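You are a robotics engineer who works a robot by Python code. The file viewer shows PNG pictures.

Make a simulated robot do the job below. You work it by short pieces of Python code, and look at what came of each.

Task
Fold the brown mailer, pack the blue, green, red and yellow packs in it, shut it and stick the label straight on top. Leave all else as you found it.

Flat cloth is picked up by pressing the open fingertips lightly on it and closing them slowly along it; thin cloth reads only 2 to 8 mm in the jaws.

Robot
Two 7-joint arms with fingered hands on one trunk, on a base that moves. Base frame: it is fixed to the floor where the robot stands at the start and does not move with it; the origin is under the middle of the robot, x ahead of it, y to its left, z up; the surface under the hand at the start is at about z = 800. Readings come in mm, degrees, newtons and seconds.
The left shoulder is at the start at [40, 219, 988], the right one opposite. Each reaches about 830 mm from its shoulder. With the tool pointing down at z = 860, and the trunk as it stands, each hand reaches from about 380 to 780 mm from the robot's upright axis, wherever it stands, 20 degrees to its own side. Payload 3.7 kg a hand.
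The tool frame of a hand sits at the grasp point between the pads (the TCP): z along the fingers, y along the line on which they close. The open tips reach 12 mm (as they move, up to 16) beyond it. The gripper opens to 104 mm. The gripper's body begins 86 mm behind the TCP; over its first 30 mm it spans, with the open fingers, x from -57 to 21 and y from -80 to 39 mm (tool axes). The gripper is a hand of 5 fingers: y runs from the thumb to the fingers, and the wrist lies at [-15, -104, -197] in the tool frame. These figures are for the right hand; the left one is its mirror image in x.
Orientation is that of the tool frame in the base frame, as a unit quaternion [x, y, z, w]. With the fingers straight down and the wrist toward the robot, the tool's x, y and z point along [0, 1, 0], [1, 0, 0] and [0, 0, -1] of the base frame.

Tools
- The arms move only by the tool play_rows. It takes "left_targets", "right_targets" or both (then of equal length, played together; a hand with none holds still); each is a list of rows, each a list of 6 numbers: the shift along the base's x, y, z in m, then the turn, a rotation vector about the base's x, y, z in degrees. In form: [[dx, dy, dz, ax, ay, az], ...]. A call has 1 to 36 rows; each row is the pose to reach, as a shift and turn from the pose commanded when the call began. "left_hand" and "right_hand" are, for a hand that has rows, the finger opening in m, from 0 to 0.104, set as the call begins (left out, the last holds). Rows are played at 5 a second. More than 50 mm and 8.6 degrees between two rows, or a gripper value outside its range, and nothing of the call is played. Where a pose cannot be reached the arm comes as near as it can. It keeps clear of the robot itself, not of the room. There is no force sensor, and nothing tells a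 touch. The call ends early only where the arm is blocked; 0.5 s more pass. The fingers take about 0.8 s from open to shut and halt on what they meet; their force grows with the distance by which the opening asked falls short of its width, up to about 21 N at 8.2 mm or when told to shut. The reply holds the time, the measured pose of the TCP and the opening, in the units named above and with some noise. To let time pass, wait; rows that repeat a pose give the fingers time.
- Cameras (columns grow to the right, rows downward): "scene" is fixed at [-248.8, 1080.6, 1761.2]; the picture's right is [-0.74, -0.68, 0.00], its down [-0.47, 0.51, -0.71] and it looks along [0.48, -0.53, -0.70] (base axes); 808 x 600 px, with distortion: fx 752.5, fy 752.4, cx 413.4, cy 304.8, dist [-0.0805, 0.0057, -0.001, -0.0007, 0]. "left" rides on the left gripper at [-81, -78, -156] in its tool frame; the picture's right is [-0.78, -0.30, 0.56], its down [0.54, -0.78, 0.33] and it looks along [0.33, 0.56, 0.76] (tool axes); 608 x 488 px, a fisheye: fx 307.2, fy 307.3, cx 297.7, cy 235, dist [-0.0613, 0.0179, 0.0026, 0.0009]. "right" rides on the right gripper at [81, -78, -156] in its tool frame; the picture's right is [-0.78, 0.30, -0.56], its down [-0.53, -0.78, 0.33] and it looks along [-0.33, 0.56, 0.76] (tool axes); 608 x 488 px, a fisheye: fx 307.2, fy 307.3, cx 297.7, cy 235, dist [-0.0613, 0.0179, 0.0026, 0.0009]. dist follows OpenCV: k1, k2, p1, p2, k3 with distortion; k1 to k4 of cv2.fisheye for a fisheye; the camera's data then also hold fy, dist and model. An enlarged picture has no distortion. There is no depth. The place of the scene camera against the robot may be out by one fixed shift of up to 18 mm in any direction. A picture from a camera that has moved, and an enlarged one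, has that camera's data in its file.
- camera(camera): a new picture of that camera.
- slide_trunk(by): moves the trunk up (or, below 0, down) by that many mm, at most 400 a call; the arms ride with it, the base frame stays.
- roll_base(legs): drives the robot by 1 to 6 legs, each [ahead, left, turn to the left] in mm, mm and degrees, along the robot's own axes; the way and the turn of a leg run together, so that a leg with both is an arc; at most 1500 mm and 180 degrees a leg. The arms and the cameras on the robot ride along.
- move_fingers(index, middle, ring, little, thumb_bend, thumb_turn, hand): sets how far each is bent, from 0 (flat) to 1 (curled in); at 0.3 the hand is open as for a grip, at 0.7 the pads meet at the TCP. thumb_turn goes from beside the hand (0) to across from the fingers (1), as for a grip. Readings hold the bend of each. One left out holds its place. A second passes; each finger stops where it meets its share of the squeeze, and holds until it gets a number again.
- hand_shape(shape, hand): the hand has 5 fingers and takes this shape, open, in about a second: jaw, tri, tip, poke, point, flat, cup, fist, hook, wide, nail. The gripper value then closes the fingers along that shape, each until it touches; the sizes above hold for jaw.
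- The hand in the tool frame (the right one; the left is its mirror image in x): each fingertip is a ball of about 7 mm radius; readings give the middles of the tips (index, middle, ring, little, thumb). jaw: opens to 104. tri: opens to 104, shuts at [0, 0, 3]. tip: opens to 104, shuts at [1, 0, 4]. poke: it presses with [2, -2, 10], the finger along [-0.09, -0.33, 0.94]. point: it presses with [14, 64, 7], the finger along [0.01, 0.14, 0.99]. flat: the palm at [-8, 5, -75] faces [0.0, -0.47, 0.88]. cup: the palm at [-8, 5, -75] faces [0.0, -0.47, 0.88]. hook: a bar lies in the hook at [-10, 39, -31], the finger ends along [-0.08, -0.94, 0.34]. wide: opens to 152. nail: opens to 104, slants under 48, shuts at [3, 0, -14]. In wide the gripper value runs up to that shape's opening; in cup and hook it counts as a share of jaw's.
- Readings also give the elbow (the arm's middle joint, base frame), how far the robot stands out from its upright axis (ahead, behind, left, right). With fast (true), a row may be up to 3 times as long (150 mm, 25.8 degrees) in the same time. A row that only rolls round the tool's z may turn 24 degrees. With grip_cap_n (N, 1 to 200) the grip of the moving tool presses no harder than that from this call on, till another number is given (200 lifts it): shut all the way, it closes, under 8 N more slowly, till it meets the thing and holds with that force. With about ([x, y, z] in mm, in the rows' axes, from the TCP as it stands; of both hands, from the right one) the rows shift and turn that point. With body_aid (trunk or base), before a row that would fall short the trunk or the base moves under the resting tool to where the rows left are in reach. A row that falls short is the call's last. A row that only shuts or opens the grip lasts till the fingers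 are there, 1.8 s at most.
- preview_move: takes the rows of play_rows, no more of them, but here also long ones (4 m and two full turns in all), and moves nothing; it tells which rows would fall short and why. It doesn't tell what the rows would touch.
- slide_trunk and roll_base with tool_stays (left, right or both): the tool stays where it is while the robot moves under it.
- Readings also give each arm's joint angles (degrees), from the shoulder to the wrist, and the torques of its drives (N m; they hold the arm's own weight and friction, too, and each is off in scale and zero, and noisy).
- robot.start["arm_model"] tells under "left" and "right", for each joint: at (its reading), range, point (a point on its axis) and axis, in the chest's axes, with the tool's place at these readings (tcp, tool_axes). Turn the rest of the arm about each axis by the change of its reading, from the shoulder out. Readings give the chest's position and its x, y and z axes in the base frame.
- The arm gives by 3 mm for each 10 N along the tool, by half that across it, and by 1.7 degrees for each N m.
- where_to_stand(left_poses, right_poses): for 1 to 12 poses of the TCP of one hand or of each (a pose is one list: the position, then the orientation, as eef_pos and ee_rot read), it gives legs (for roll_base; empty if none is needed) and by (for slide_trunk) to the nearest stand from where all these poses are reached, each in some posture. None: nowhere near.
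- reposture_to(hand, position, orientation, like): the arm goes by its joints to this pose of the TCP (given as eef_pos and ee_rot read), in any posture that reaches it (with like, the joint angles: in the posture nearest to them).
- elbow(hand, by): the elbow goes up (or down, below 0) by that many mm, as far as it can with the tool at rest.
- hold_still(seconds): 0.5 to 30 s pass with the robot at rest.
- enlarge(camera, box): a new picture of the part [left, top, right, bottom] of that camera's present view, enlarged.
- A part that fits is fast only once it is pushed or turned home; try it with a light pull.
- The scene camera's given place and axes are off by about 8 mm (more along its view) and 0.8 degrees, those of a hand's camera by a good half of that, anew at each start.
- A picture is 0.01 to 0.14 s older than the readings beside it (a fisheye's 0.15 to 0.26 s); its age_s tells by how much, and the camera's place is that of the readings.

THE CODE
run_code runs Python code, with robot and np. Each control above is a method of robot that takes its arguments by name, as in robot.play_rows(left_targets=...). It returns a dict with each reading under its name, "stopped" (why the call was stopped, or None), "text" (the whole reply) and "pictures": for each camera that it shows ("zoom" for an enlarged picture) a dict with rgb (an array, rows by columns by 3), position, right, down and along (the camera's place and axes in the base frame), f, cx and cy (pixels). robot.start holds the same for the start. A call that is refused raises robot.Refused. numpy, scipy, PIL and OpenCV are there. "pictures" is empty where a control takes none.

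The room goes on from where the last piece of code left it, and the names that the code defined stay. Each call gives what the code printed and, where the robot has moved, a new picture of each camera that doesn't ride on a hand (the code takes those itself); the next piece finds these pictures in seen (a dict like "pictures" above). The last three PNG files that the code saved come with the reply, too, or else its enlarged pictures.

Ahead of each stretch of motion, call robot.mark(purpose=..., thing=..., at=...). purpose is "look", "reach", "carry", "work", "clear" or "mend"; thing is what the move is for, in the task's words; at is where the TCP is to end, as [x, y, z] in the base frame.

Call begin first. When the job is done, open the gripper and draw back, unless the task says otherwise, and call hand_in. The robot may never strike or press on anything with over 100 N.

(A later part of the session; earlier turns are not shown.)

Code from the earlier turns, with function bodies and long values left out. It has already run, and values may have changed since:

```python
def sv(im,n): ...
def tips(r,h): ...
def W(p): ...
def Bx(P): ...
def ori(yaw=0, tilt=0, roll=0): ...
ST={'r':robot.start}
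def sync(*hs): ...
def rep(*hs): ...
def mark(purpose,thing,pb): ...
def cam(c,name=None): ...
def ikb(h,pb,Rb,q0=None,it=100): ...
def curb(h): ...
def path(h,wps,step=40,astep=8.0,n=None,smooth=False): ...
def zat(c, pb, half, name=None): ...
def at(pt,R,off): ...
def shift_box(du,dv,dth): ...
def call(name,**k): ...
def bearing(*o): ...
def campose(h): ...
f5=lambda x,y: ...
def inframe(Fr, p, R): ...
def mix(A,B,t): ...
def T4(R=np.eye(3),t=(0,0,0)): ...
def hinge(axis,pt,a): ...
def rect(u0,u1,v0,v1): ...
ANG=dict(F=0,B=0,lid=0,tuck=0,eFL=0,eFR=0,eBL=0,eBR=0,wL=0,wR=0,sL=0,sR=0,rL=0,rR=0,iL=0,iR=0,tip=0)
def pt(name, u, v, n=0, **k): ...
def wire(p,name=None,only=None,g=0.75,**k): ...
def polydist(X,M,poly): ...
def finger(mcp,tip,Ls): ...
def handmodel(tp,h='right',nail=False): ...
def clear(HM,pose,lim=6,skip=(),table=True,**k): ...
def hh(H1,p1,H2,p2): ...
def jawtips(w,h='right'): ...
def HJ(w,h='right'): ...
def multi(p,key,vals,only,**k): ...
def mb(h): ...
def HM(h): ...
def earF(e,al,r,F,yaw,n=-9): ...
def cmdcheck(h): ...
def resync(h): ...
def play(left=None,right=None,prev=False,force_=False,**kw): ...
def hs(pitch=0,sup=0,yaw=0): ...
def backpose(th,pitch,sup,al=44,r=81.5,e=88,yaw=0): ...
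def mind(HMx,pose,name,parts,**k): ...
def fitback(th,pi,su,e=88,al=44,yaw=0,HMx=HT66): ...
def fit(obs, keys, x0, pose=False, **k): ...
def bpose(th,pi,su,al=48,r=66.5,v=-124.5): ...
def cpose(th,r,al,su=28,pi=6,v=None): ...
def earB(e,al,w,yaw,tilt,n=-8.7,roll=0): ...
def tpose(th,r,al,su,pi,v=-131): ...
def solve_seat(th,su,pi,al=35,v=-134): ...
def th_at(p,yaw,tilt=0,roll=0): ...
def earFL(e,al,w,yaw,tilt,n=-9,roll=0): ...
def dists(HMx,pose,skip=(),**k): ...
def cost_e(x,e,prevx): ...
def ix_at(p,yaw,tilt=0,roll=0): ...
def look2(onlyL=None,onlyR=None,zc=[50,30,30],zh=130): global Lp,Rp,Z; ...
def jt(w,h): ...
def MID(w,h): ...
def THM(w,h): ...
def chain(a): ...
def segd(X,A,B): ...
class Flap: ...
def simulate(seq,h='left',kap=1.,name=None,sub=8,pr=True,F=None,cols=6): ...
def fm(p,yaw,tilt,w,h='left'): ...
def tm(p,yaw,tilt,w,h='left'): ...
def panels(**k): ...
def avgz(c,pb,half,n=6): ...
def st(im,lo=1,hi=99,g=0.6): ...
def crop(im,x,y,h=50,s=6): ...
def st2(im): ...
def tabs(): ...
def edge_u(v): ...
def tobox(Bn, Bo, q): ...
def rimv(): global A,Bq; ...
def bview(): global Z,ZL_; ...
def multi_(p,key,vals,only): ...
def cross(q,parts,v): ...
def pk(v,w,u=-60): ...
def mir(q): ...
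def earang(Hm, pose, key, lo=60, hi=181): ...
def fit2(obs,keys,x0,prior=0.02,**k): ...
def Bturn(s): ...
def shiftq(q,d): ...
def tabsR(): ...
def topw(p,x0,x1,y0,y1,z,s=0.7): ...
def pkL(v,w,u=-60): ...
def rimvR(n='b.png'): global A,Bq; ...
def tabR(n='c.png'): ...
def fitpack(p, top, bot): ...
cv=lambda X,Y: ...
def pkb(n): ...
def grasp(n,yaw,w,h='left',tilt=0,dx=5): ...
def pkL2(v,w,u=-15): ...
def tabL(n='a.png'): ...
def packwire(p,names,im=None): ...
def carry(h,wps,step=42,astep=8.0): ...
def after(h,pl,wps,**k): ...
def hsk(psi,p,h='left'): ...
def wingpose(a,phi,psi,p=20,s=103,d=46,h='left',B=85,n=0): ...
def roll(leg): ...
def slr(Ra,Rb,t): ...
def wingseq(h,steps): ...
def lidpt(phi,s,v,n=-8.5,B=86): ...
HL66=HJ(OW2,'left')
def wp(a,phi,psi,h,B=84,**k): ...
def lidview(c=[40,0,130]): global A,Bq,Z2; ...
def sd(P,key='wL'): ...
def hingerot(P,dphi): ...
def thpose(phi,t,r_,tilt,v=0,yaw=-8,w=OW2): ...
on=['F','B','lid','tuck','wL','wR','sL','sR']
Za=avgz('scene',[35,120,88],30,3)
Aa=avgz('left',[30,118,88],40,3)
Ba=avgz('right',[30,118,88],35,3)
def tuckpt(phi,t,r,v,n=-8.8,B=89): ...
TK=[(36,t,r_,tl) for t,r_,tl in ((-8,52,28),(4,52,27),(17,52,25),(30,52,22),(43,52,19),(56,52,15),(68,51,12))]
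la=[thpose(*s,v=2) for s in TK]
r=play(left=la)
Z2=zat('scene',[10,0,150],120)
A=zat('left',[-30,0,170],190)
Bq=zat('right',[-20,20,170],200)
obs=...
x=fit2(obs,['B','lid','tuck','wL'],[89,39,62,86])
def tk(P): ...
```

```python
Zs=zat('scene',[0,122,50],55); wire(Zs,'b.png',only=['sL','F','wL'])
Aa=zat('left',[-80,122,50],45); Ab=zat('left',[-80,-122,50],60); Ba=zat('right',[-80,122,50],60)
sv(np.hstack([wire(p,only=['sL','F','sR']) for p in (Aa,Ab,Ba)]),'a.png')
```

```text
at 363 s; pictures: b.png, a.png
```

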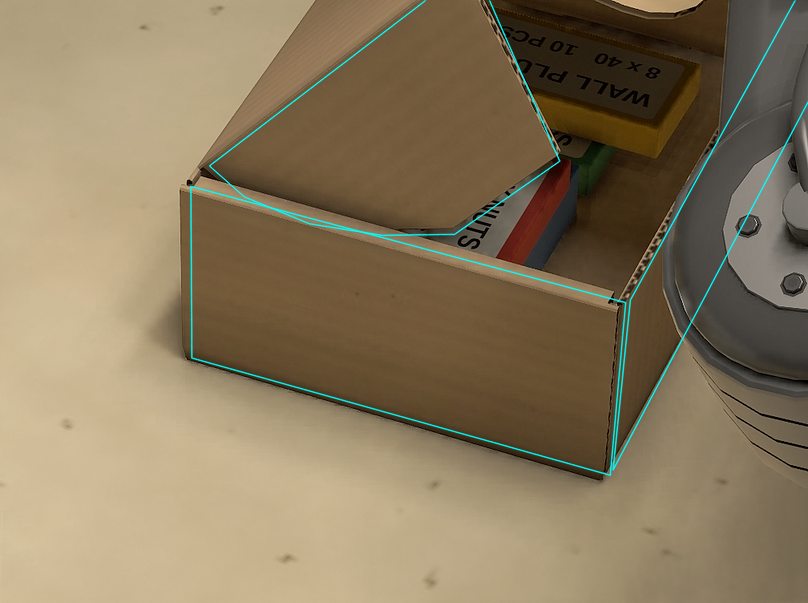

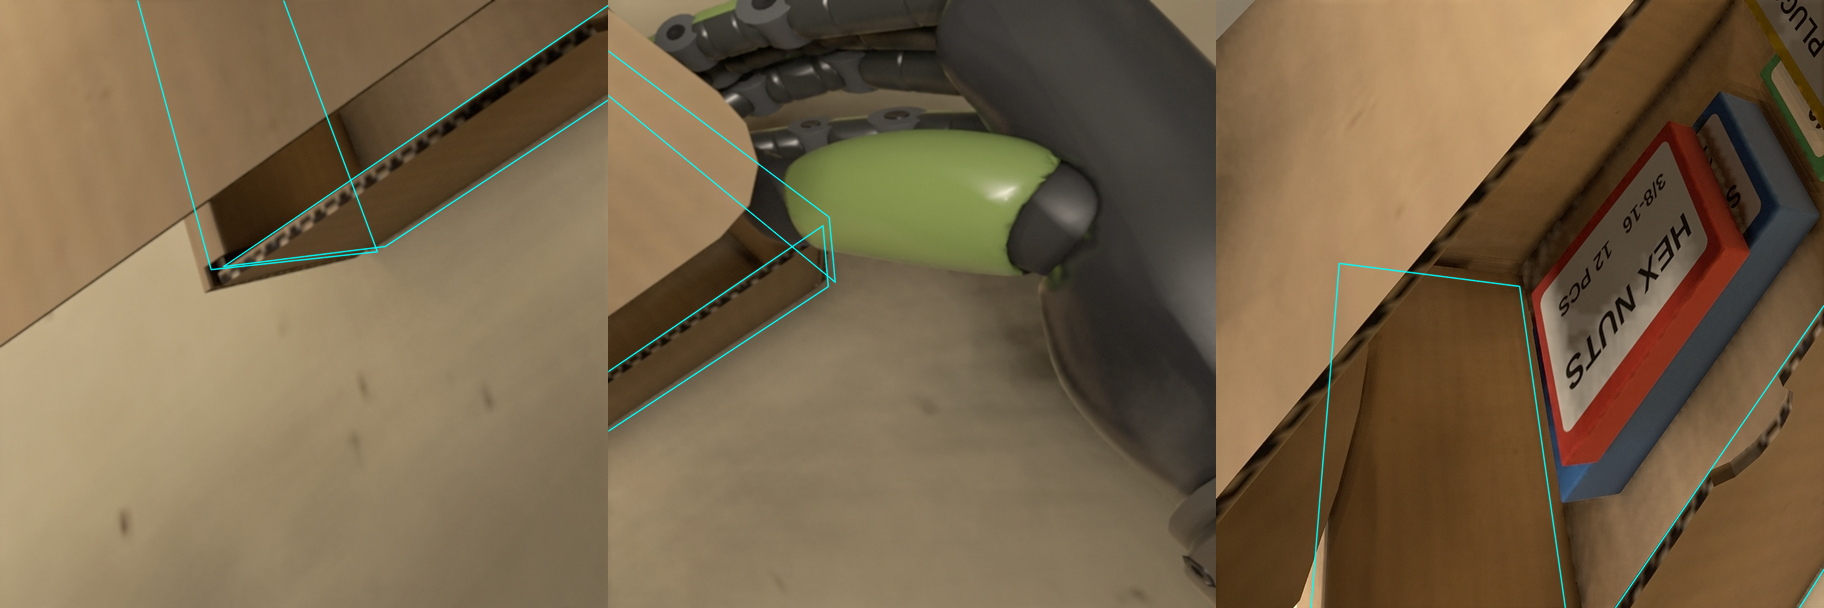

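```python
from scipy.optimize import brentq
shift_box(0.5,2,0)
THD=np.array([0.2,-46,2.]); MIDd=np.array([11.1,40.8,3.8])
def lidn(P,phi,B=89.5):
    q=np.linalg.inv(panels(B=B,lid=phi+90-B)['lid'][0])@[*P,1]; return q[0]-157,1.5-q[2]
def roof(phi,t,r_,gap=7.,yaw=-5,v=2,tilt=None):
    T=tuckpt(phi,t,r_,v,n=-9,B=89.5)
    f=lambda tl:lidn(T+ori(yaw,tl)@(MIDd-THD),phi)[1]-gap
    tl=brentq(f,-30,50) if tilt is None else tilt
    P=at(T,ori(yaw,tl),THD); return P,tl,lidn(T+ori(yaw,tl)@(MIDd-THD),phi)
RF_=[(41,68,46,9),(42,80,46,5),(44,92,46,1),(47,102,46,None),(52,106,46,None),(58,108,46,None),(63,108,45,None),(68,107,44,None)]
la=[]
for phi,t,r_,tl in RF_:
    P,tl,sn=roof(phi,t,r_,tilt=tl); la.append(P); print(phi,t,P[0].round(),round(tl,1),np.round(sn,1),clear(HL66,P,lim=5,B=89.5,lid=phi+.5,tuck=t))
pr,Rr=curb('right'); RW=ori(35,28)
rb=[(pr+[0,-1,2],Rr),(pr+[-8,-2,5],Rr)]
rb=after('right',rb,[(pr+[-36,-8,10],Rr),((-85,-175,140),slr(Rr,RW,.15)),((-75,-235,160),slr(Rr,RW,.55))])
for q in rb: print(q[0].round(),clear(HJ(30),q,lim=8),hh(HJ(30),q,HL66,mb('left')))
print(hh(HJ(30),rb[-1],HL66,la[-1]))
play(left=[curb('left')]*len(rb)+la,right=rb,prev=True)
```

```text
{'c': array([473.54886483, 103.77879515, 800.        ]), 'th': np.float64(19.37822001356541)}
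41 68 [-22.  -2. 198.] 9 [131.6  33.8] ['tuck-th3 -1']
42 80 [-21.  -2. 183.] 5 [116.8  25. ] ['tuck-th3 -3']
44 92 [-19.  -2. 166.] 1 [100.4  16.4] ['tuck-th3 -4']
47 102 [-18.  -2. 148.] -3.8 [84.4  7. ] ['lid-idx3 -3', 'lid-mid3 -2', 'lid-ring3 3', 'tuck-th3 -5']
52 106 [-21.  -2. 137.] 1.1 [81.  7.] ['lid-idx3 -3', 'lid-mid3 -2', 'lid-ring3 2', 'tuck-th3 -5']
58 108 [-25.  -2. 126.] 7.0 [79.2  7. ] ['lid-idx3 -2', 'lid-mid3 -2', 'lid-ring3 2', 'tuck-th3 -5']
63 108 [-28.  -2. 117.] 11.2 [78.8  7. ] ['lid-idx3 -2', 'lid-mid3 -2', 'lid-ring3 2', 'tuck-th3 -5']
68 107 [-32.  -2. 108.] 15.5 [79.2  7. ] ['lid-idx3 -2', 'lid-mid3 -2', 'lid-ring3 2', 'tuck-th3 -5']
[ -29. -121.  124.] ['wR-th2 7', 'wR-th3 6'] cam-cam 52
[ -37. -122.  127.] ['wR-th3 5'] cam-cam 54
[ -68. -130.  132.] [] cam-cam 69
[ -80. -152.  136.] [] cam-cam 86
[ -85. -174.  140.] [] cam-cam 102
[ -85. -189.  143.] [] cam-cam 112
[ -85. -202.  147.] [] cam-cam 122
[ -84. -214.  150.] [] cam-cam 131
[ -82. -224.  154.] [] cam-cam 139
[ -79. -231.  157.] [] cam-cam 145
[ -75. -235.  160.] [] cam-cam 149
cam-cam 114
every row is in reach
left fingertips at the last pose, as now bent (base frame): [[483.0, 96.0, 914.0], [479.0, 113.0, 915.0], [474.0, 129.0, 918.0], [467.0, 141.0, 929.0], [401.0, 81.0, 893.0]]
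right fingertips at the last pose, as now bent (base frame): [[484.0, -135.0, 964.0], [489.0, -148.0, 954.0], [493.0, -164.0, 948.0], [492.0, -182.0, 946.0], [471.0, -142.0, 951.0]]
at 363 s; pictures: scene
```

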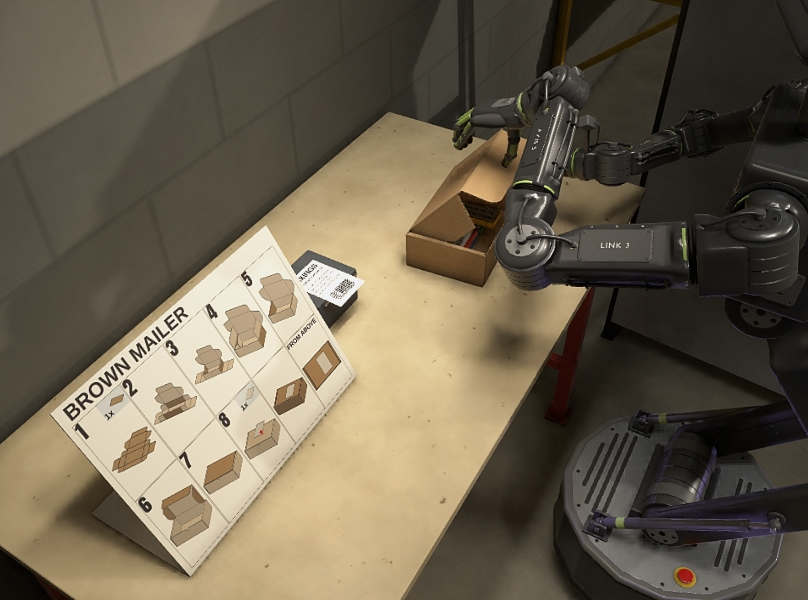

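```python
mark('clear','brown mailer: right wing',rb[-1][0])
r=play(right=rb[:5],rh=30,grip_cap_n=200,quiet=True)
la=[roof(phi,t,r_,tilt=tl,gap=6)[0] for phi,t,r_,tl in RF_[:5]]
mark('work','brown mailer: tuck of the lid',la[-1][0])
r=play(left=la,right=rb[5:]); print(r['left_fingertips'])
ANG.update(B=89.5,lid=52.5,tuck=104,wL=87,wR=88)
def lv(c=[-10,0,110]):
    global Z2,A,Bq
    Z2=zat('scene',c,100); wire(Z2,'b.png',only=on)
    A=zat('left',[-30,0,110],170); Bq=zat('right',[-20,-30,110],150); sv(np.hstack([wire(A,only=on),wire(Bq,only=on)]),'a.png')
lv()
```

```text
t 366.7 stopped None
left [-22.6  -1.5 136.5]  err [-1.7  0.7 -0.2] [ 0.1  0.1 -0.2] w 64.4 jaw bend [0.45, 0.45, 0.45, 0.45, 0.46, 0.99]
   tips [[16.3, -10.8, 132.8], [19.0, 5.9, 132.8], [19.6, 23.0, 136.0], [23.2, 36.6, 148.5], [-63.5, 2.2, 133.6]]
   q [69.8, 14.1, -64.2, 94.1, 35.2, -96.9, 64.4] tau [17.04, -0.26, 5.54, 1.5, -1.03, 0.19, 0.04] elbow [-200.  293.  237.]
right [ -74.9 -233.2  159.9]  err [ 0.1  1.8 -0.1] [-0.1  0.2 -0.1] w 29.6 jaw bend [0.58, 0.59, 0.58, 0.59, 0.59, 1.0]
   tips [[-55.5, -231.7, 171.7], [-53.6, -246.0, 162.5], [-52.6, -262.8, 155.5], [-55.6, -280.4, 157.6], [-92.8, -226.5, 146.5]]
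   q [53.0, 77.0, -70.2, 121.6, -3.8, -22.1, 117.1] tau [9.15, 5.6, 5.55, 1.67, -0.45, 0.07, 0.1] elbow [-509. -481.  287.]
[[-5.8, 39.6, 3.8], [11.1, 40.8, 3.8], [28.1, 39.8, 0.6], [42.0, 42.2, -11.9], [0.0, -41.1, 2.8]]
at 367 s; pictures: scene, b.png, a.png
```

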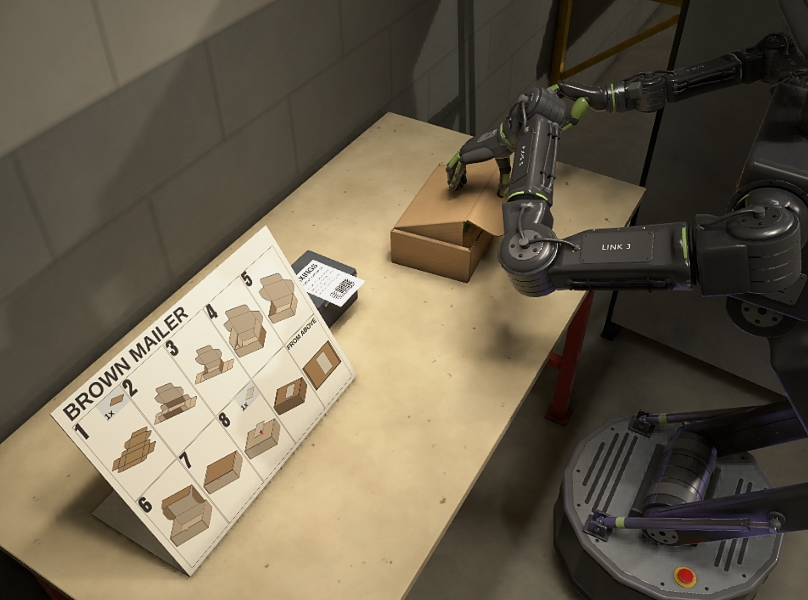

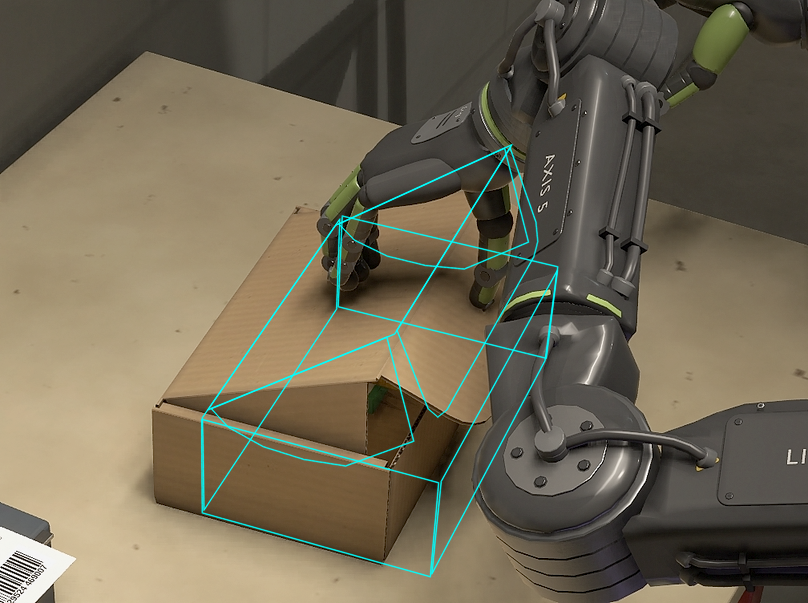

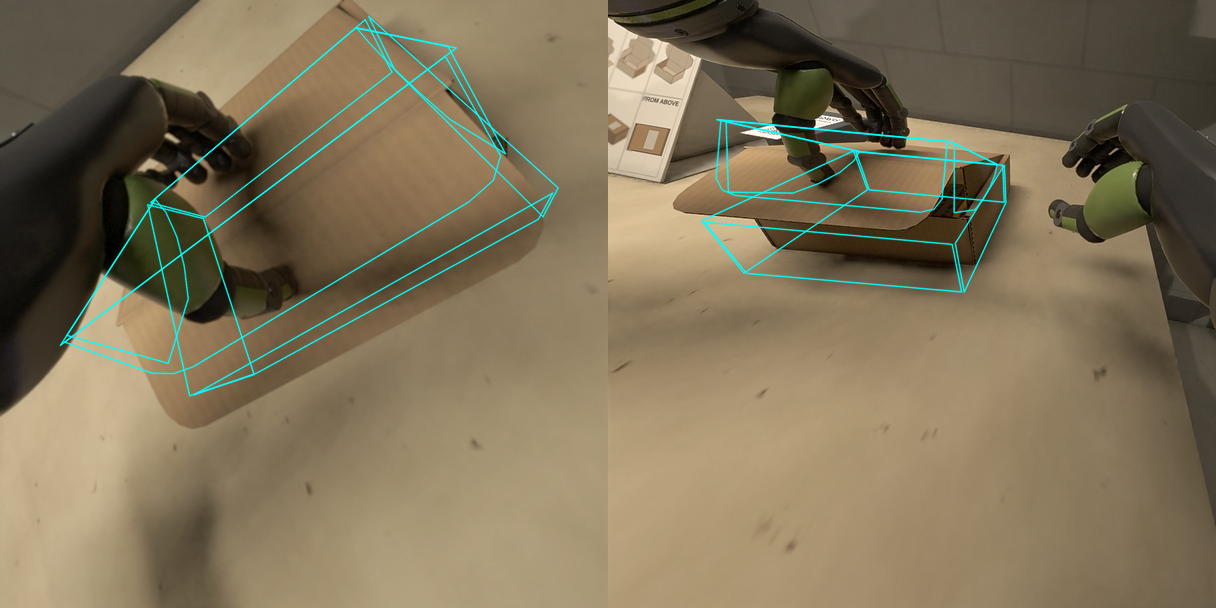

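```python
obs=[(Z2,'sL',81,125.5,156,502),(Z2,'sL',-81,125.5,385,560),(Z2,'sL',81,204,153,408),(Z2,'sL',-81,204,390,468),(Z2,'lid',311,114,380,378),(Z2,'B',157,122.5,161,403),(Z2,'B',157,-122.5,296,209),
(A,'lid',311,-114,453,82),(A,'tuck',383,90,200,427),(A,'tuck',383,-90,530,252),(A,'lid',311,114,118,325),
(Bq,'tuck',383,90,82,213),(Bq,'tuck',383,-90,297,229),(Bq,'sR',-81,-125.5,365,262),(Bq,'sL',-81,125.5,170,248)]
x=fit2(obs,['B','lid','tuck'],[89,70,35],prior=0.005)
shift_box(*x[-3:]); ANG.update(B=x[0],lid=x[1],tuck=x[2]); print('phi',x[0]+x[1]-90); rep()
print('thumb on tuck',tk(Bx(tips(ST['r'],'left')[4])),[np.round(lidn(Bx(t),x[0]+x[1]-90),1) for t in tips(ST['r'],'left')[:3]])
lv()
```

```text
{'B': 92.1, 'lid': 65.2, 'tuck': 44.7, 'du': 34.1, 'dv': -0.3, 'dth': 0.9} [-0.9 -1.2  0.3  1.4 -0.5 -0.8  1.3  0.1 -0.5 -0.8 -0.4  2.5  0.1  0.2
 -2.4 -3.   3.7 -2.4 -4.6 -0.8 -0.1 -1.2 -6.1  0.6 -3.6  1.   7.4  3.8
  1.7  4.   0.2 -0.   0. ]
{'c': array([505.84861567, 114.82797158, 800.        ]), 'th': np.float64(20.26600484851585)}
phi 67.33077772559136
t 366.7 stopped None
left [-56.8  -0.3 136.5]  err [-1.6  0.8 -0.2] [ 0.1  0.1 -0.2] w 64.4 jaw bend [0.45, 0.45, 0.45, 0.45, 0.46, 0.99]
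   tips [[-18.0, -10.2, 132.8], [-15.0, 6.5, 132.8], [-14.2, 23.5, 136.0], [-10.4, 37.0, 148.5], [-97.6, 4.0, 133.6]]
   q [69.8, 14.1, -64.2, 94.1, 35.2, -96.9, 64.4] tau [17.04, -0.26, 5.54, 1.5, -1.03, 0.19, 0.04] elbow [-230.  297.  237.]
right [-112.6 -231.2  159.9]  err [ 0.1  1.8 -0.1] [-0.1  0.2 -0.1] w 29.6 jaw bend [0.58, 0.59, 0.58, 0.59, 0.59, 1.0]
   tips [[-93.2, -230.0, 171.7], [-91.6, -244.4, 162.5], [-90.8, -261.1, 155.5], [-94.1, -278.6, 157.6], [-130.4, -224.2, 146.5]]
   q [53.0, 77.0, -70.2, 121.6, -3.8, -22.1, 117.1] tau [9.15, 5.6, 5.55, 1.67, -0.45, 0.07, 0.1] elbow [-551. -472.  287.]
thumb on tuck (np.float64(31.6), np.float64(4.0), np.float64(-7.8)) [array([111.3,  11.8]), array([108.6,  12.9]), array([109.1,  16.2])]
at 367 s; pictures: b.png, a.png
```

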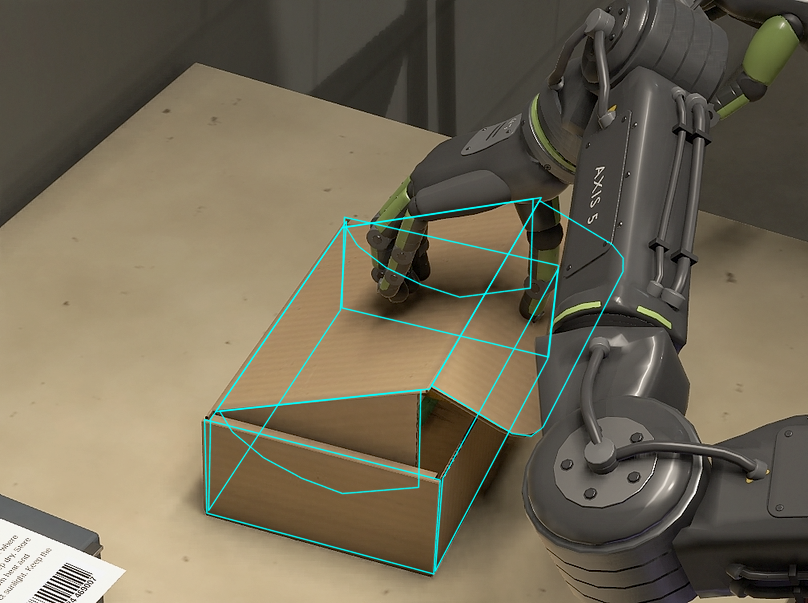

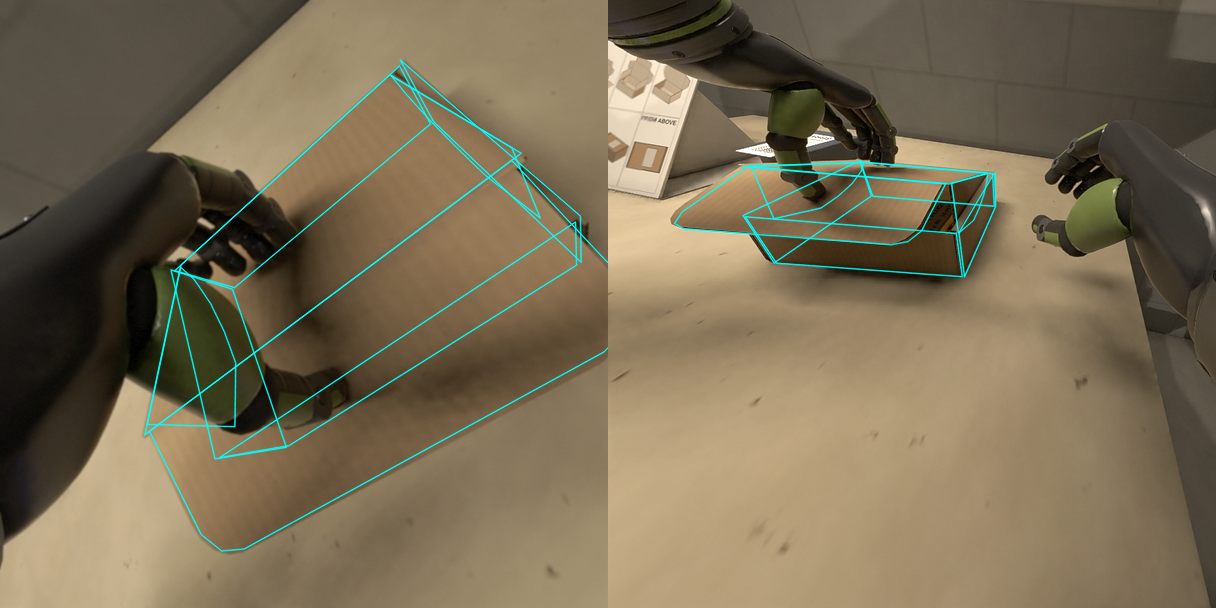

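```python
ANG.update(B=90,lid=67,tuck=45,wL=88,wR=88)
HR70=HJ(70)
def pin(w,v=-125.5,u=-5): return fm((u,v,w),88,45,70,'right')[:2]
print(clear(HR70,pin(87),lim=8,lid=52),ikb('right',*pin(87)))
rb=carry('right',[(pin(125,-165,-20)[0],slr(curb('right')[1],pin(0)[1],.75)),pin(108,-133),pin(98,-127)])
print([c for q in rb for c in [clear(HR70,q,lim=8,lid=52)] if c],len(rb))
TH0=np.array([0.2,-41,2.6])
def thp(P,tilt,yaw=-5,off=TH0): return at(P,ori(yaw,tilt),off)
lb=path('left',[thp([-101,3,146],3),thp([-106,-2,160],6),thp([-118,-20,178],13),thp([-122,-30,182],16)],n=len(rb))
print([hh(HL66,q,HR70,p) for q,p in zip(lb,rb)])
mark('mend','brown mailer: tuck of the lid',lb[-1][0])
r=play(left=lb,right=rb,rh=70)
ANG.update(lid=60,tuck=12); lv([-20,0,110])
```

```text
['eFR-idx3 7', 'wR-idx2 5', 'wR-idx3 1', 'wR-mid2 6', 'wR-mid3 1', 'wR-ring3 5', 'sR-idx3 -1', 'sR-mid3 -2', 'sR-ring3 2', 'rR-idx3 -1', 'rR-mid3 -2', 'rR-ring3 2', 'iR-idx3 1', 'iR-mid3 1', 'iR-ring3 6'] (array([ 71.,  13., -59.,   2., -40., 102.,  69.]), np.float64(34.4), np.float64(1.4), 0, array([-314., -285.,  226.]))
[['wR-idx2 6', 'wR-idx3 3', 'wR-mid2 7', 'wR-mid3 3', 'wR-ring3 6']] 13
['cam-cam 149', 'cam-cam 159', 'cam-cam 170', 'cam-cam 182', 'idx2-idx3 176', 'idx3-idx3 167', 'idx3-idx3 158', 'idx3-idx3 149', 'idx3-idx2 142', 'idx3-idx2 134', 'idx3-idx2 125', 'idx3-idx2 115', 'idx3-idx1 111']
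Traceback (most recent call last):
  File "code240", line 13, in <module>
    r=play(left=lb,right=rb,rh=70)
  File "code56", line 12, in play
    if 'every row is in reach' not in t and not force_: raise RuntimeError(t)
                                                        ^^^^^^^^^^^^^^^^^^^^^
RuntimeError: right hand would fall short: row 12, 13 (row 12: the arm is stretched; short by 14.0 mm and 7.0 degrees; the last pose is in reach with the trunk moved by -200.0 mm; with body_aid the robot looks for a place from which the rows are in reach)
left fingertips at the last pose, as now bent (base frame): [[478.0, 60.0, 1003.0], [474.0, 76.0, 1003.0], [468.0, 92.0, 1007.0], [462.0, 105.0, 1018.0], [401.0, 45.0, 981.0]]
right fingertips at the last pose, as now bent (base frame): [[532.0, -24.0, 884.0], [549.0, -19.0, 884.0], [565.0, -16.0, 888.0], [581.0, -18.0, 898.0], [548.0, -53.0, 853.0]]
at 367 s; pictures: scene
```

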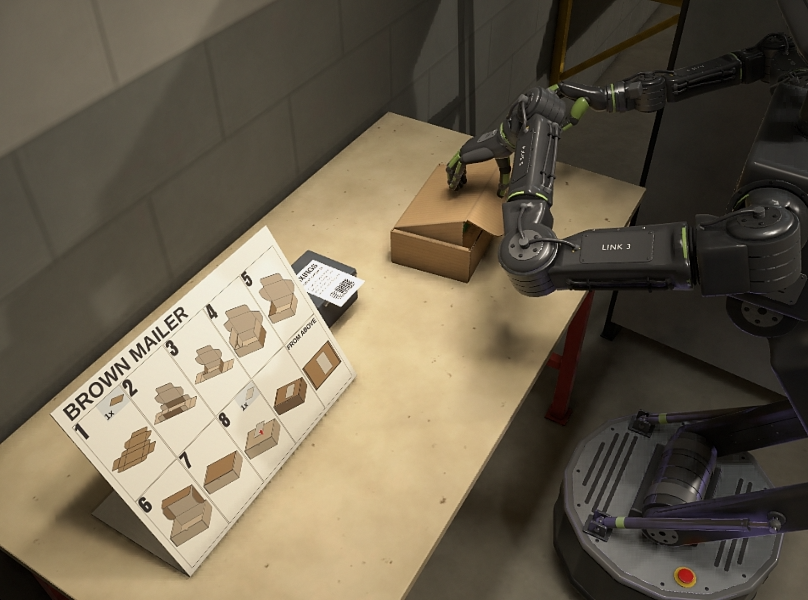

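```python
lb=path('left',[thp([-101,3,146],3),thp([-106,-2,160],6),thp([-118,-20,180],13),thp([-122,-30,190],16)],n=7)
mark('mend','brown mailer: tuck of the lid',lb[-1][0])
r=play(left=lb)
ANG.update(lid=60,tuck=12); lv([-20,0,110])
```

```text
t 369.3 stopped None
left [-83.2 -33.4 203.3]  err [ 0.3  0.2 -0.5] [0.2 0.2 0.2] w 65.1 jaw bend [0.45, 0.45, 0.45, 0.45, 0.45, 0.99]
   tips [[-44.6, -42.5, 210.4], [-42.1, -25.7, 210.8], [-42.5, -8.6, 213.6], [-42.4, 5.3, 226.3], [-121.8, -30.1, 189.4]]
   q [77.6, 10.8, -71.0, 104.9, 26.9, -103.8, 76.5] tau [16.26, -0.77, 6.68, 1.45, -1.0, 0.34, 0.01] elbow [-219.  274.  274.]
at 369 s; pictures: scene, b.png, a.png
```

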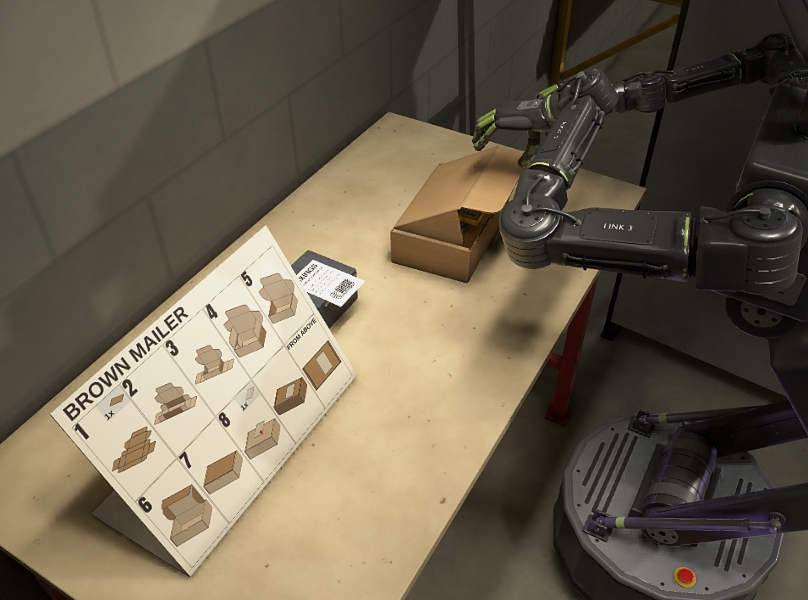

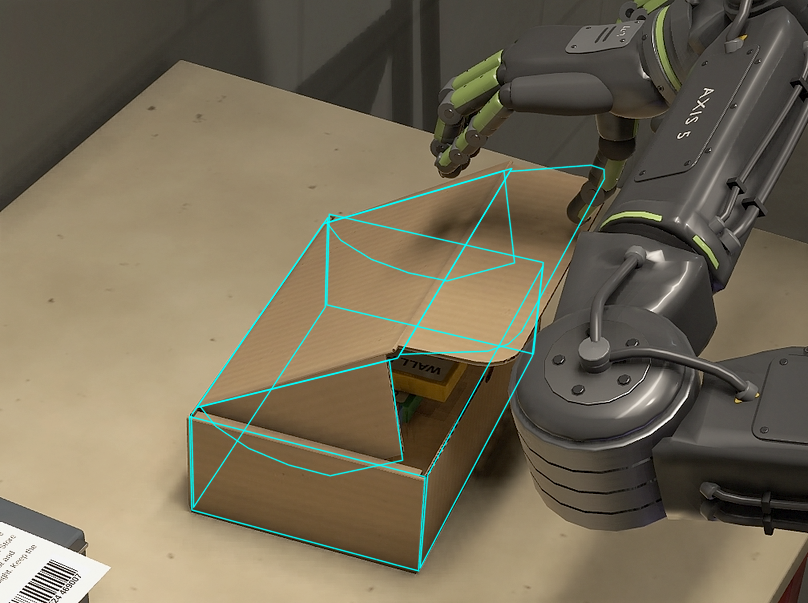

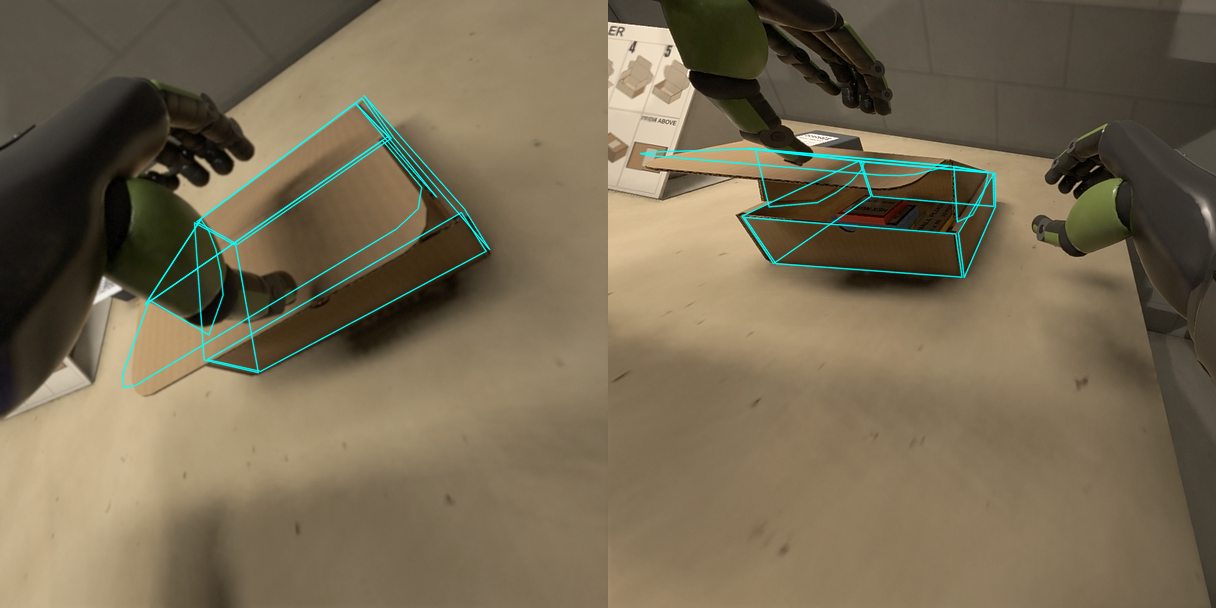

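```python
mark('mend','brown mailer: come nearer to it',mb('right')[0])
r=call('roll_base',legs=[[68,4,6.5]],tool_stays='both'); print(r['robot x, y, heading'],r['stopped'],r['stands out']); sync(); rep()
ANG.update(lid=57,tuck=27); lv([-20,0,110])
```

```text
[-13.5, -11.7, 19.7] None [507.0, 361.0, 280.0, 605.0]
t 371.5 stopped None
left [-85.5 -32.4 202.9]  err [0. 0. 0.] [0. 0. 0.] w 65.1 jaw bend [0.45, 0.45, 0.45, 0.45, 0.45, 0.99]
   tips [[-47.0, -41.5, 210.0], [-44.4, -24.8, 210.4], [-44.8, -7.7, 213.3], [-44.8, 6.2, 226.0], [-124.1, -29.1, 189.0]]
   q [77.1, 2.3, -73.5, 111.3, 26.6, -110.9, 80.9] tau [15.4, -1.18, 6.22, 0.72, -0.96, 0.27, -0.02] elbow [-177.  268.  272.]
right [-113.9 -231.1  160.3]  err [0. 0. 0.] [0. 0. 0.] w 29.6 jaw bend [0.58, 0.59, 0.58, 0.59, 0.59, 1.0]
   tips [[-94.6, -229.8, 172.1], [-92.8, -244.1, 162.9], [-92.1, -260.8, 155.8], [-95.3, -278.4, 157.8], [-131.7, -224.1, 146.9]]
   q [46.0, 99.5, -76.4, 136.7, -38.9, -27.4, 153.9] tau [4.11, 6.29, 3.97, 0.32, -0.32, -0.42, -0.09] elbow [-519. -476.  364.]
at 372 s; pictures: scene, b.png, a.png
```

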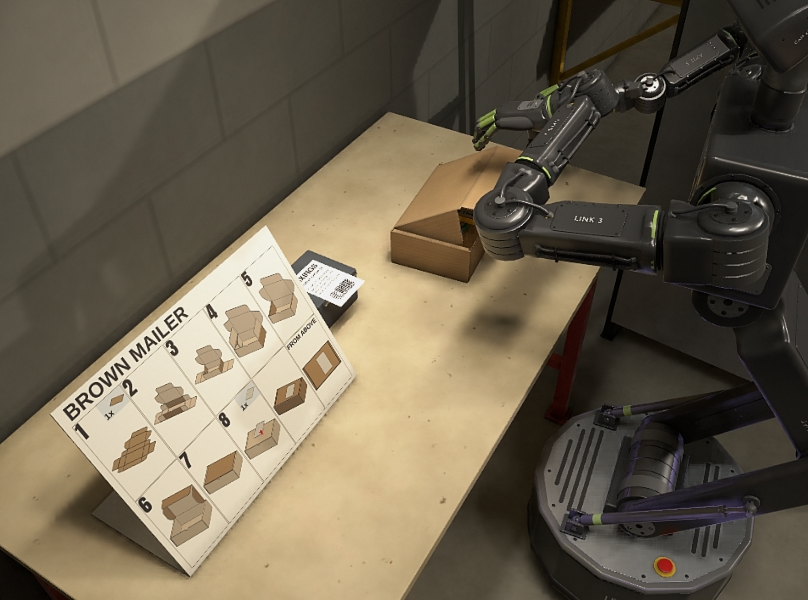

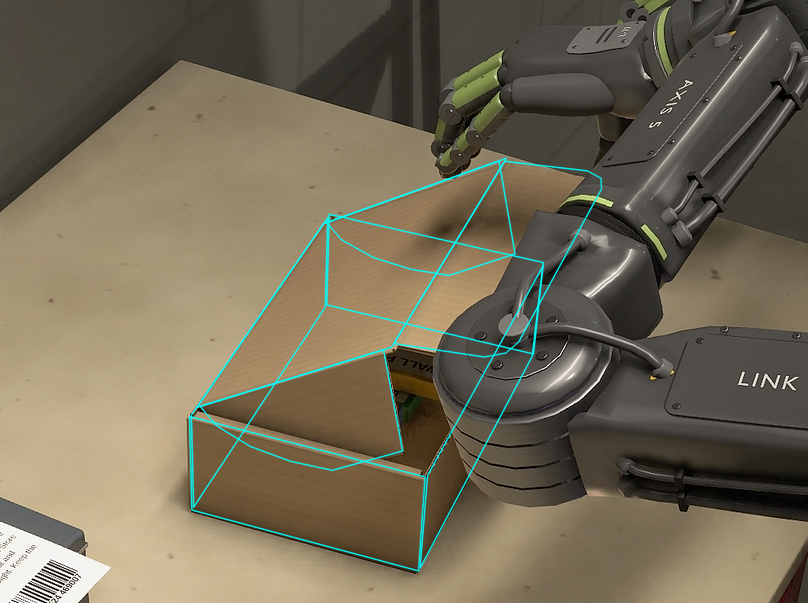

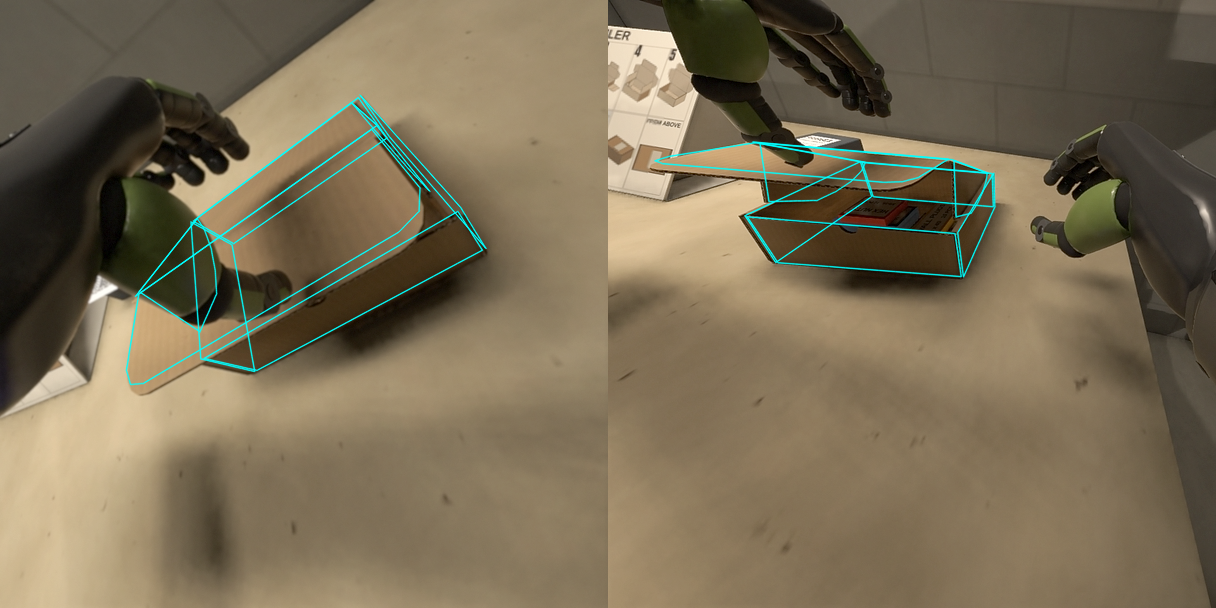

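```python
ANG.update(lid=57,tuck=33)
rb=carry('right',[(pin(128,-170,-25)[0],slr(curb('right')[1],pin(0)[1],.75)),pin(110,-135),pin(97,-126.5)])
print([c for q in rb for c in [clear(HR70,q,lim=6)] if c],len(rb))
THD=np.array([0.2,-44,2.3])
S2=[(57,26,61,18),(57,38,61,19),(56,50,61,20),(55,63,61,21),(54.5,76,61,22),(54,89,60,22),(54,100,60,None),(55,107,60,None),(60,108,56,None),(65,107,50,None),(70,106,42,None)]
la=[]
for phi,t,r_,tl in S2:
    P,tl,sn=roof(phi,t,r_,tilt=tl,yaw=-10,v=-18); la.append(P); print(phi,t,P[0].round(),round(tl,1),np.round(sn,1),clear(HL66,P,lim=5,B=89.5,lid=phi+.5,tuck=t),hh(HL66,P,HR70,pin(85)))
play(left=[curb('left')]*len(rb)+la,right=rb+[pin(80)],prev=True)
```

```text
[['wR-idx3 2', 'wR-mid3 3']] 13
57 26 [-68. -25. 195.] 18 [157.7  46.7] ['tuck-th3 1'] idx3-idx1 120
57 38 [-70. -25. 183.] 19 [153.7  35.8] ['tuck-th3 1'] idx3-idx1 114
56 50 [-69. -25. 174.] 20 [148.5  27.2] ['tuck-th3 0'] idx3-idx2 109
55 63 [-64. -25. 165.] 21 [140.5  19.6] ['tuck-th3 -1'] idx3-idx2 104
54.5 76 [-58. -25. 154.] 22 [130.1  14.1] ['lid-idx3 3', 'lid-mid3 5', 'tuck-th3 -1'] idx3-idx2 98
54 89 [-48. -25. 146.] 22 [117.3  11.7] ['lid-idx3 1', 'lid-mid3 2', 'tuck-th3 -2'] idx3-idx2 94
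54 100 [-38. -25. 135.] 17.5 [100.3   7. ] ['lid-idx3 -4', 'lid-mid3 -2', 'lid-ring3 3', 'tuck-th3 -2'] idx3-mid2 87
55 107 [-33. -25. 129.] 17.8 [92.1  7. ] ['lid-idx3 -4', 'lid-mid3 -2', 'lid-ring3 3', 'tuck-th3 -2'] idx3-mid2 85
60 108 [-33. -25. 119.] 18.7 [87.6  7. ] ['lid-idx3 -3', 'lid-mid3 -2', 'lid-ring3 3', 'tuck-th3 -2'] idx3-mid2 82
65 107 [-35. -25. 112.] 18.4 [84.7  7. ] ['lid-idx3 -3', 'lid-mid3 -2', 'lid-ring3 3', 'tuck-th3 -3'] idx3-mid2 80
70 106 [-36. -25. 105.] 16.8 [81.7  7. ] ['F-th3 5', 'lid-idx3 -3', 'lid-mid3 -2', 'lid-ring3 3', 'tuck-th3 -3'] idx3-mid3 78
right hand would fall short: row 3, 4, 5, 6, 7, 8, 9, 10, 11, 12, 13, 14, 15, 16, 17, 18, 19, 20, 21, 22, 23, 24 (row 3: joint 3, 7 at its end (1 is at the shoulder); short by 12.0 mm and 7.0 degrees; another posture of the arm reaches the last pose; with body_aid the robot looks for a place from which the rows are in reach)
left fingertips at the last pose, as now bent (base frame): [[522.0, 80.0, 914.0], [519.0, 97.0, 914.0], [515.0, 113.0, 918.0], [510.0, 127.0, 930.0], [445.0, 72.0, 891.0]]
right fingertips at the last pose, as now bent (base frame): [[533.0, -24.0, 866.0], [549.0, -18.0, 866.0], [566.0, -15.0, 870.0], [582.0, -17.0, 880.0], [549.0, -53.0, 835.0]]
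at 372 s; pictures: scene
```

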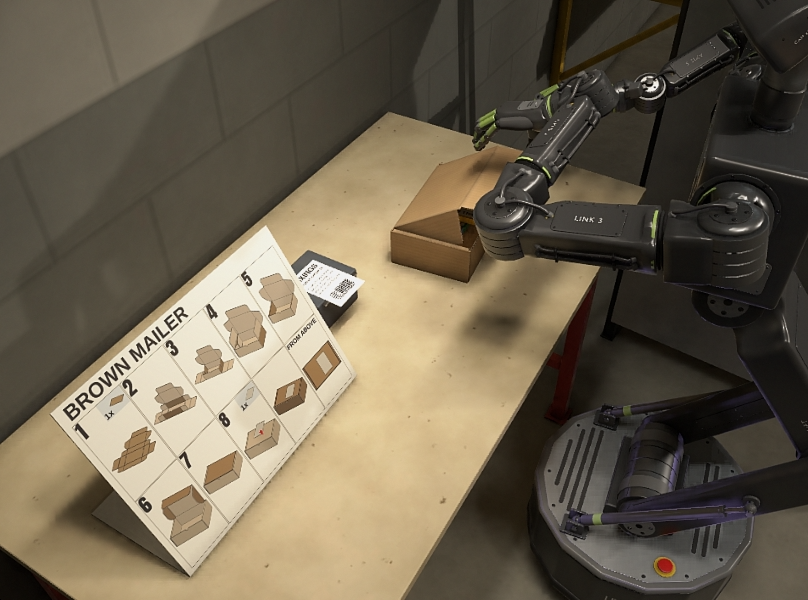

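```python
import inspect
lv(); rep()
S=cam('scene'); sv(S['rgb'],'c.png')
```

```text
t 371.5 stopped None
left [-85.5 -32.4 202.9]  err [0. 0. 0.] [0. 0. 0.] w 65.1 jaw bend [0.45, 0.45, 0.45, 0.45, 0.45, 0.99]
   tips [[-47.0, -41.5, 210.0], [-44.4, -24.8, 210.4], [-44.8, -7.7, 213.3], [-44.8, 6.2, 226.0], [-124.1, -29.1, 189.0]]
   q [77.1, 2.3, -73.5, 111.3, 26.6, -110.9, 80.9] tau [15.4, -1.18, 6.22, 0.72, -0.96, 0.27, -0.02] elbow [-177.  268.  272.]
right [-113.9 -231.1  160.3]  err [0. 0. 0.] [0. 0. 0.] w 29.6 jaw bend [0.58, 0.59, 0.58, 0.59, 0.59, 1.0]
   tips [[-94.6, -229.8, 172.1], [-92.8, -244.1, 162.9], [-92.1, -260.8, 155.8], [-95.3, -278.4, 157.8], [-131.7, -224.1, 146.9]]
   q [46.0, 99.5, -76.4, 136.7, -38.9, -27.4, 153.9] tau [4.11, 6.29, 3.97, 0.32, -0.32, -0.42, -0.09] elbow [-519. -476.  364.]
at 372 s; pictures: b.png, a.png, c.png
```

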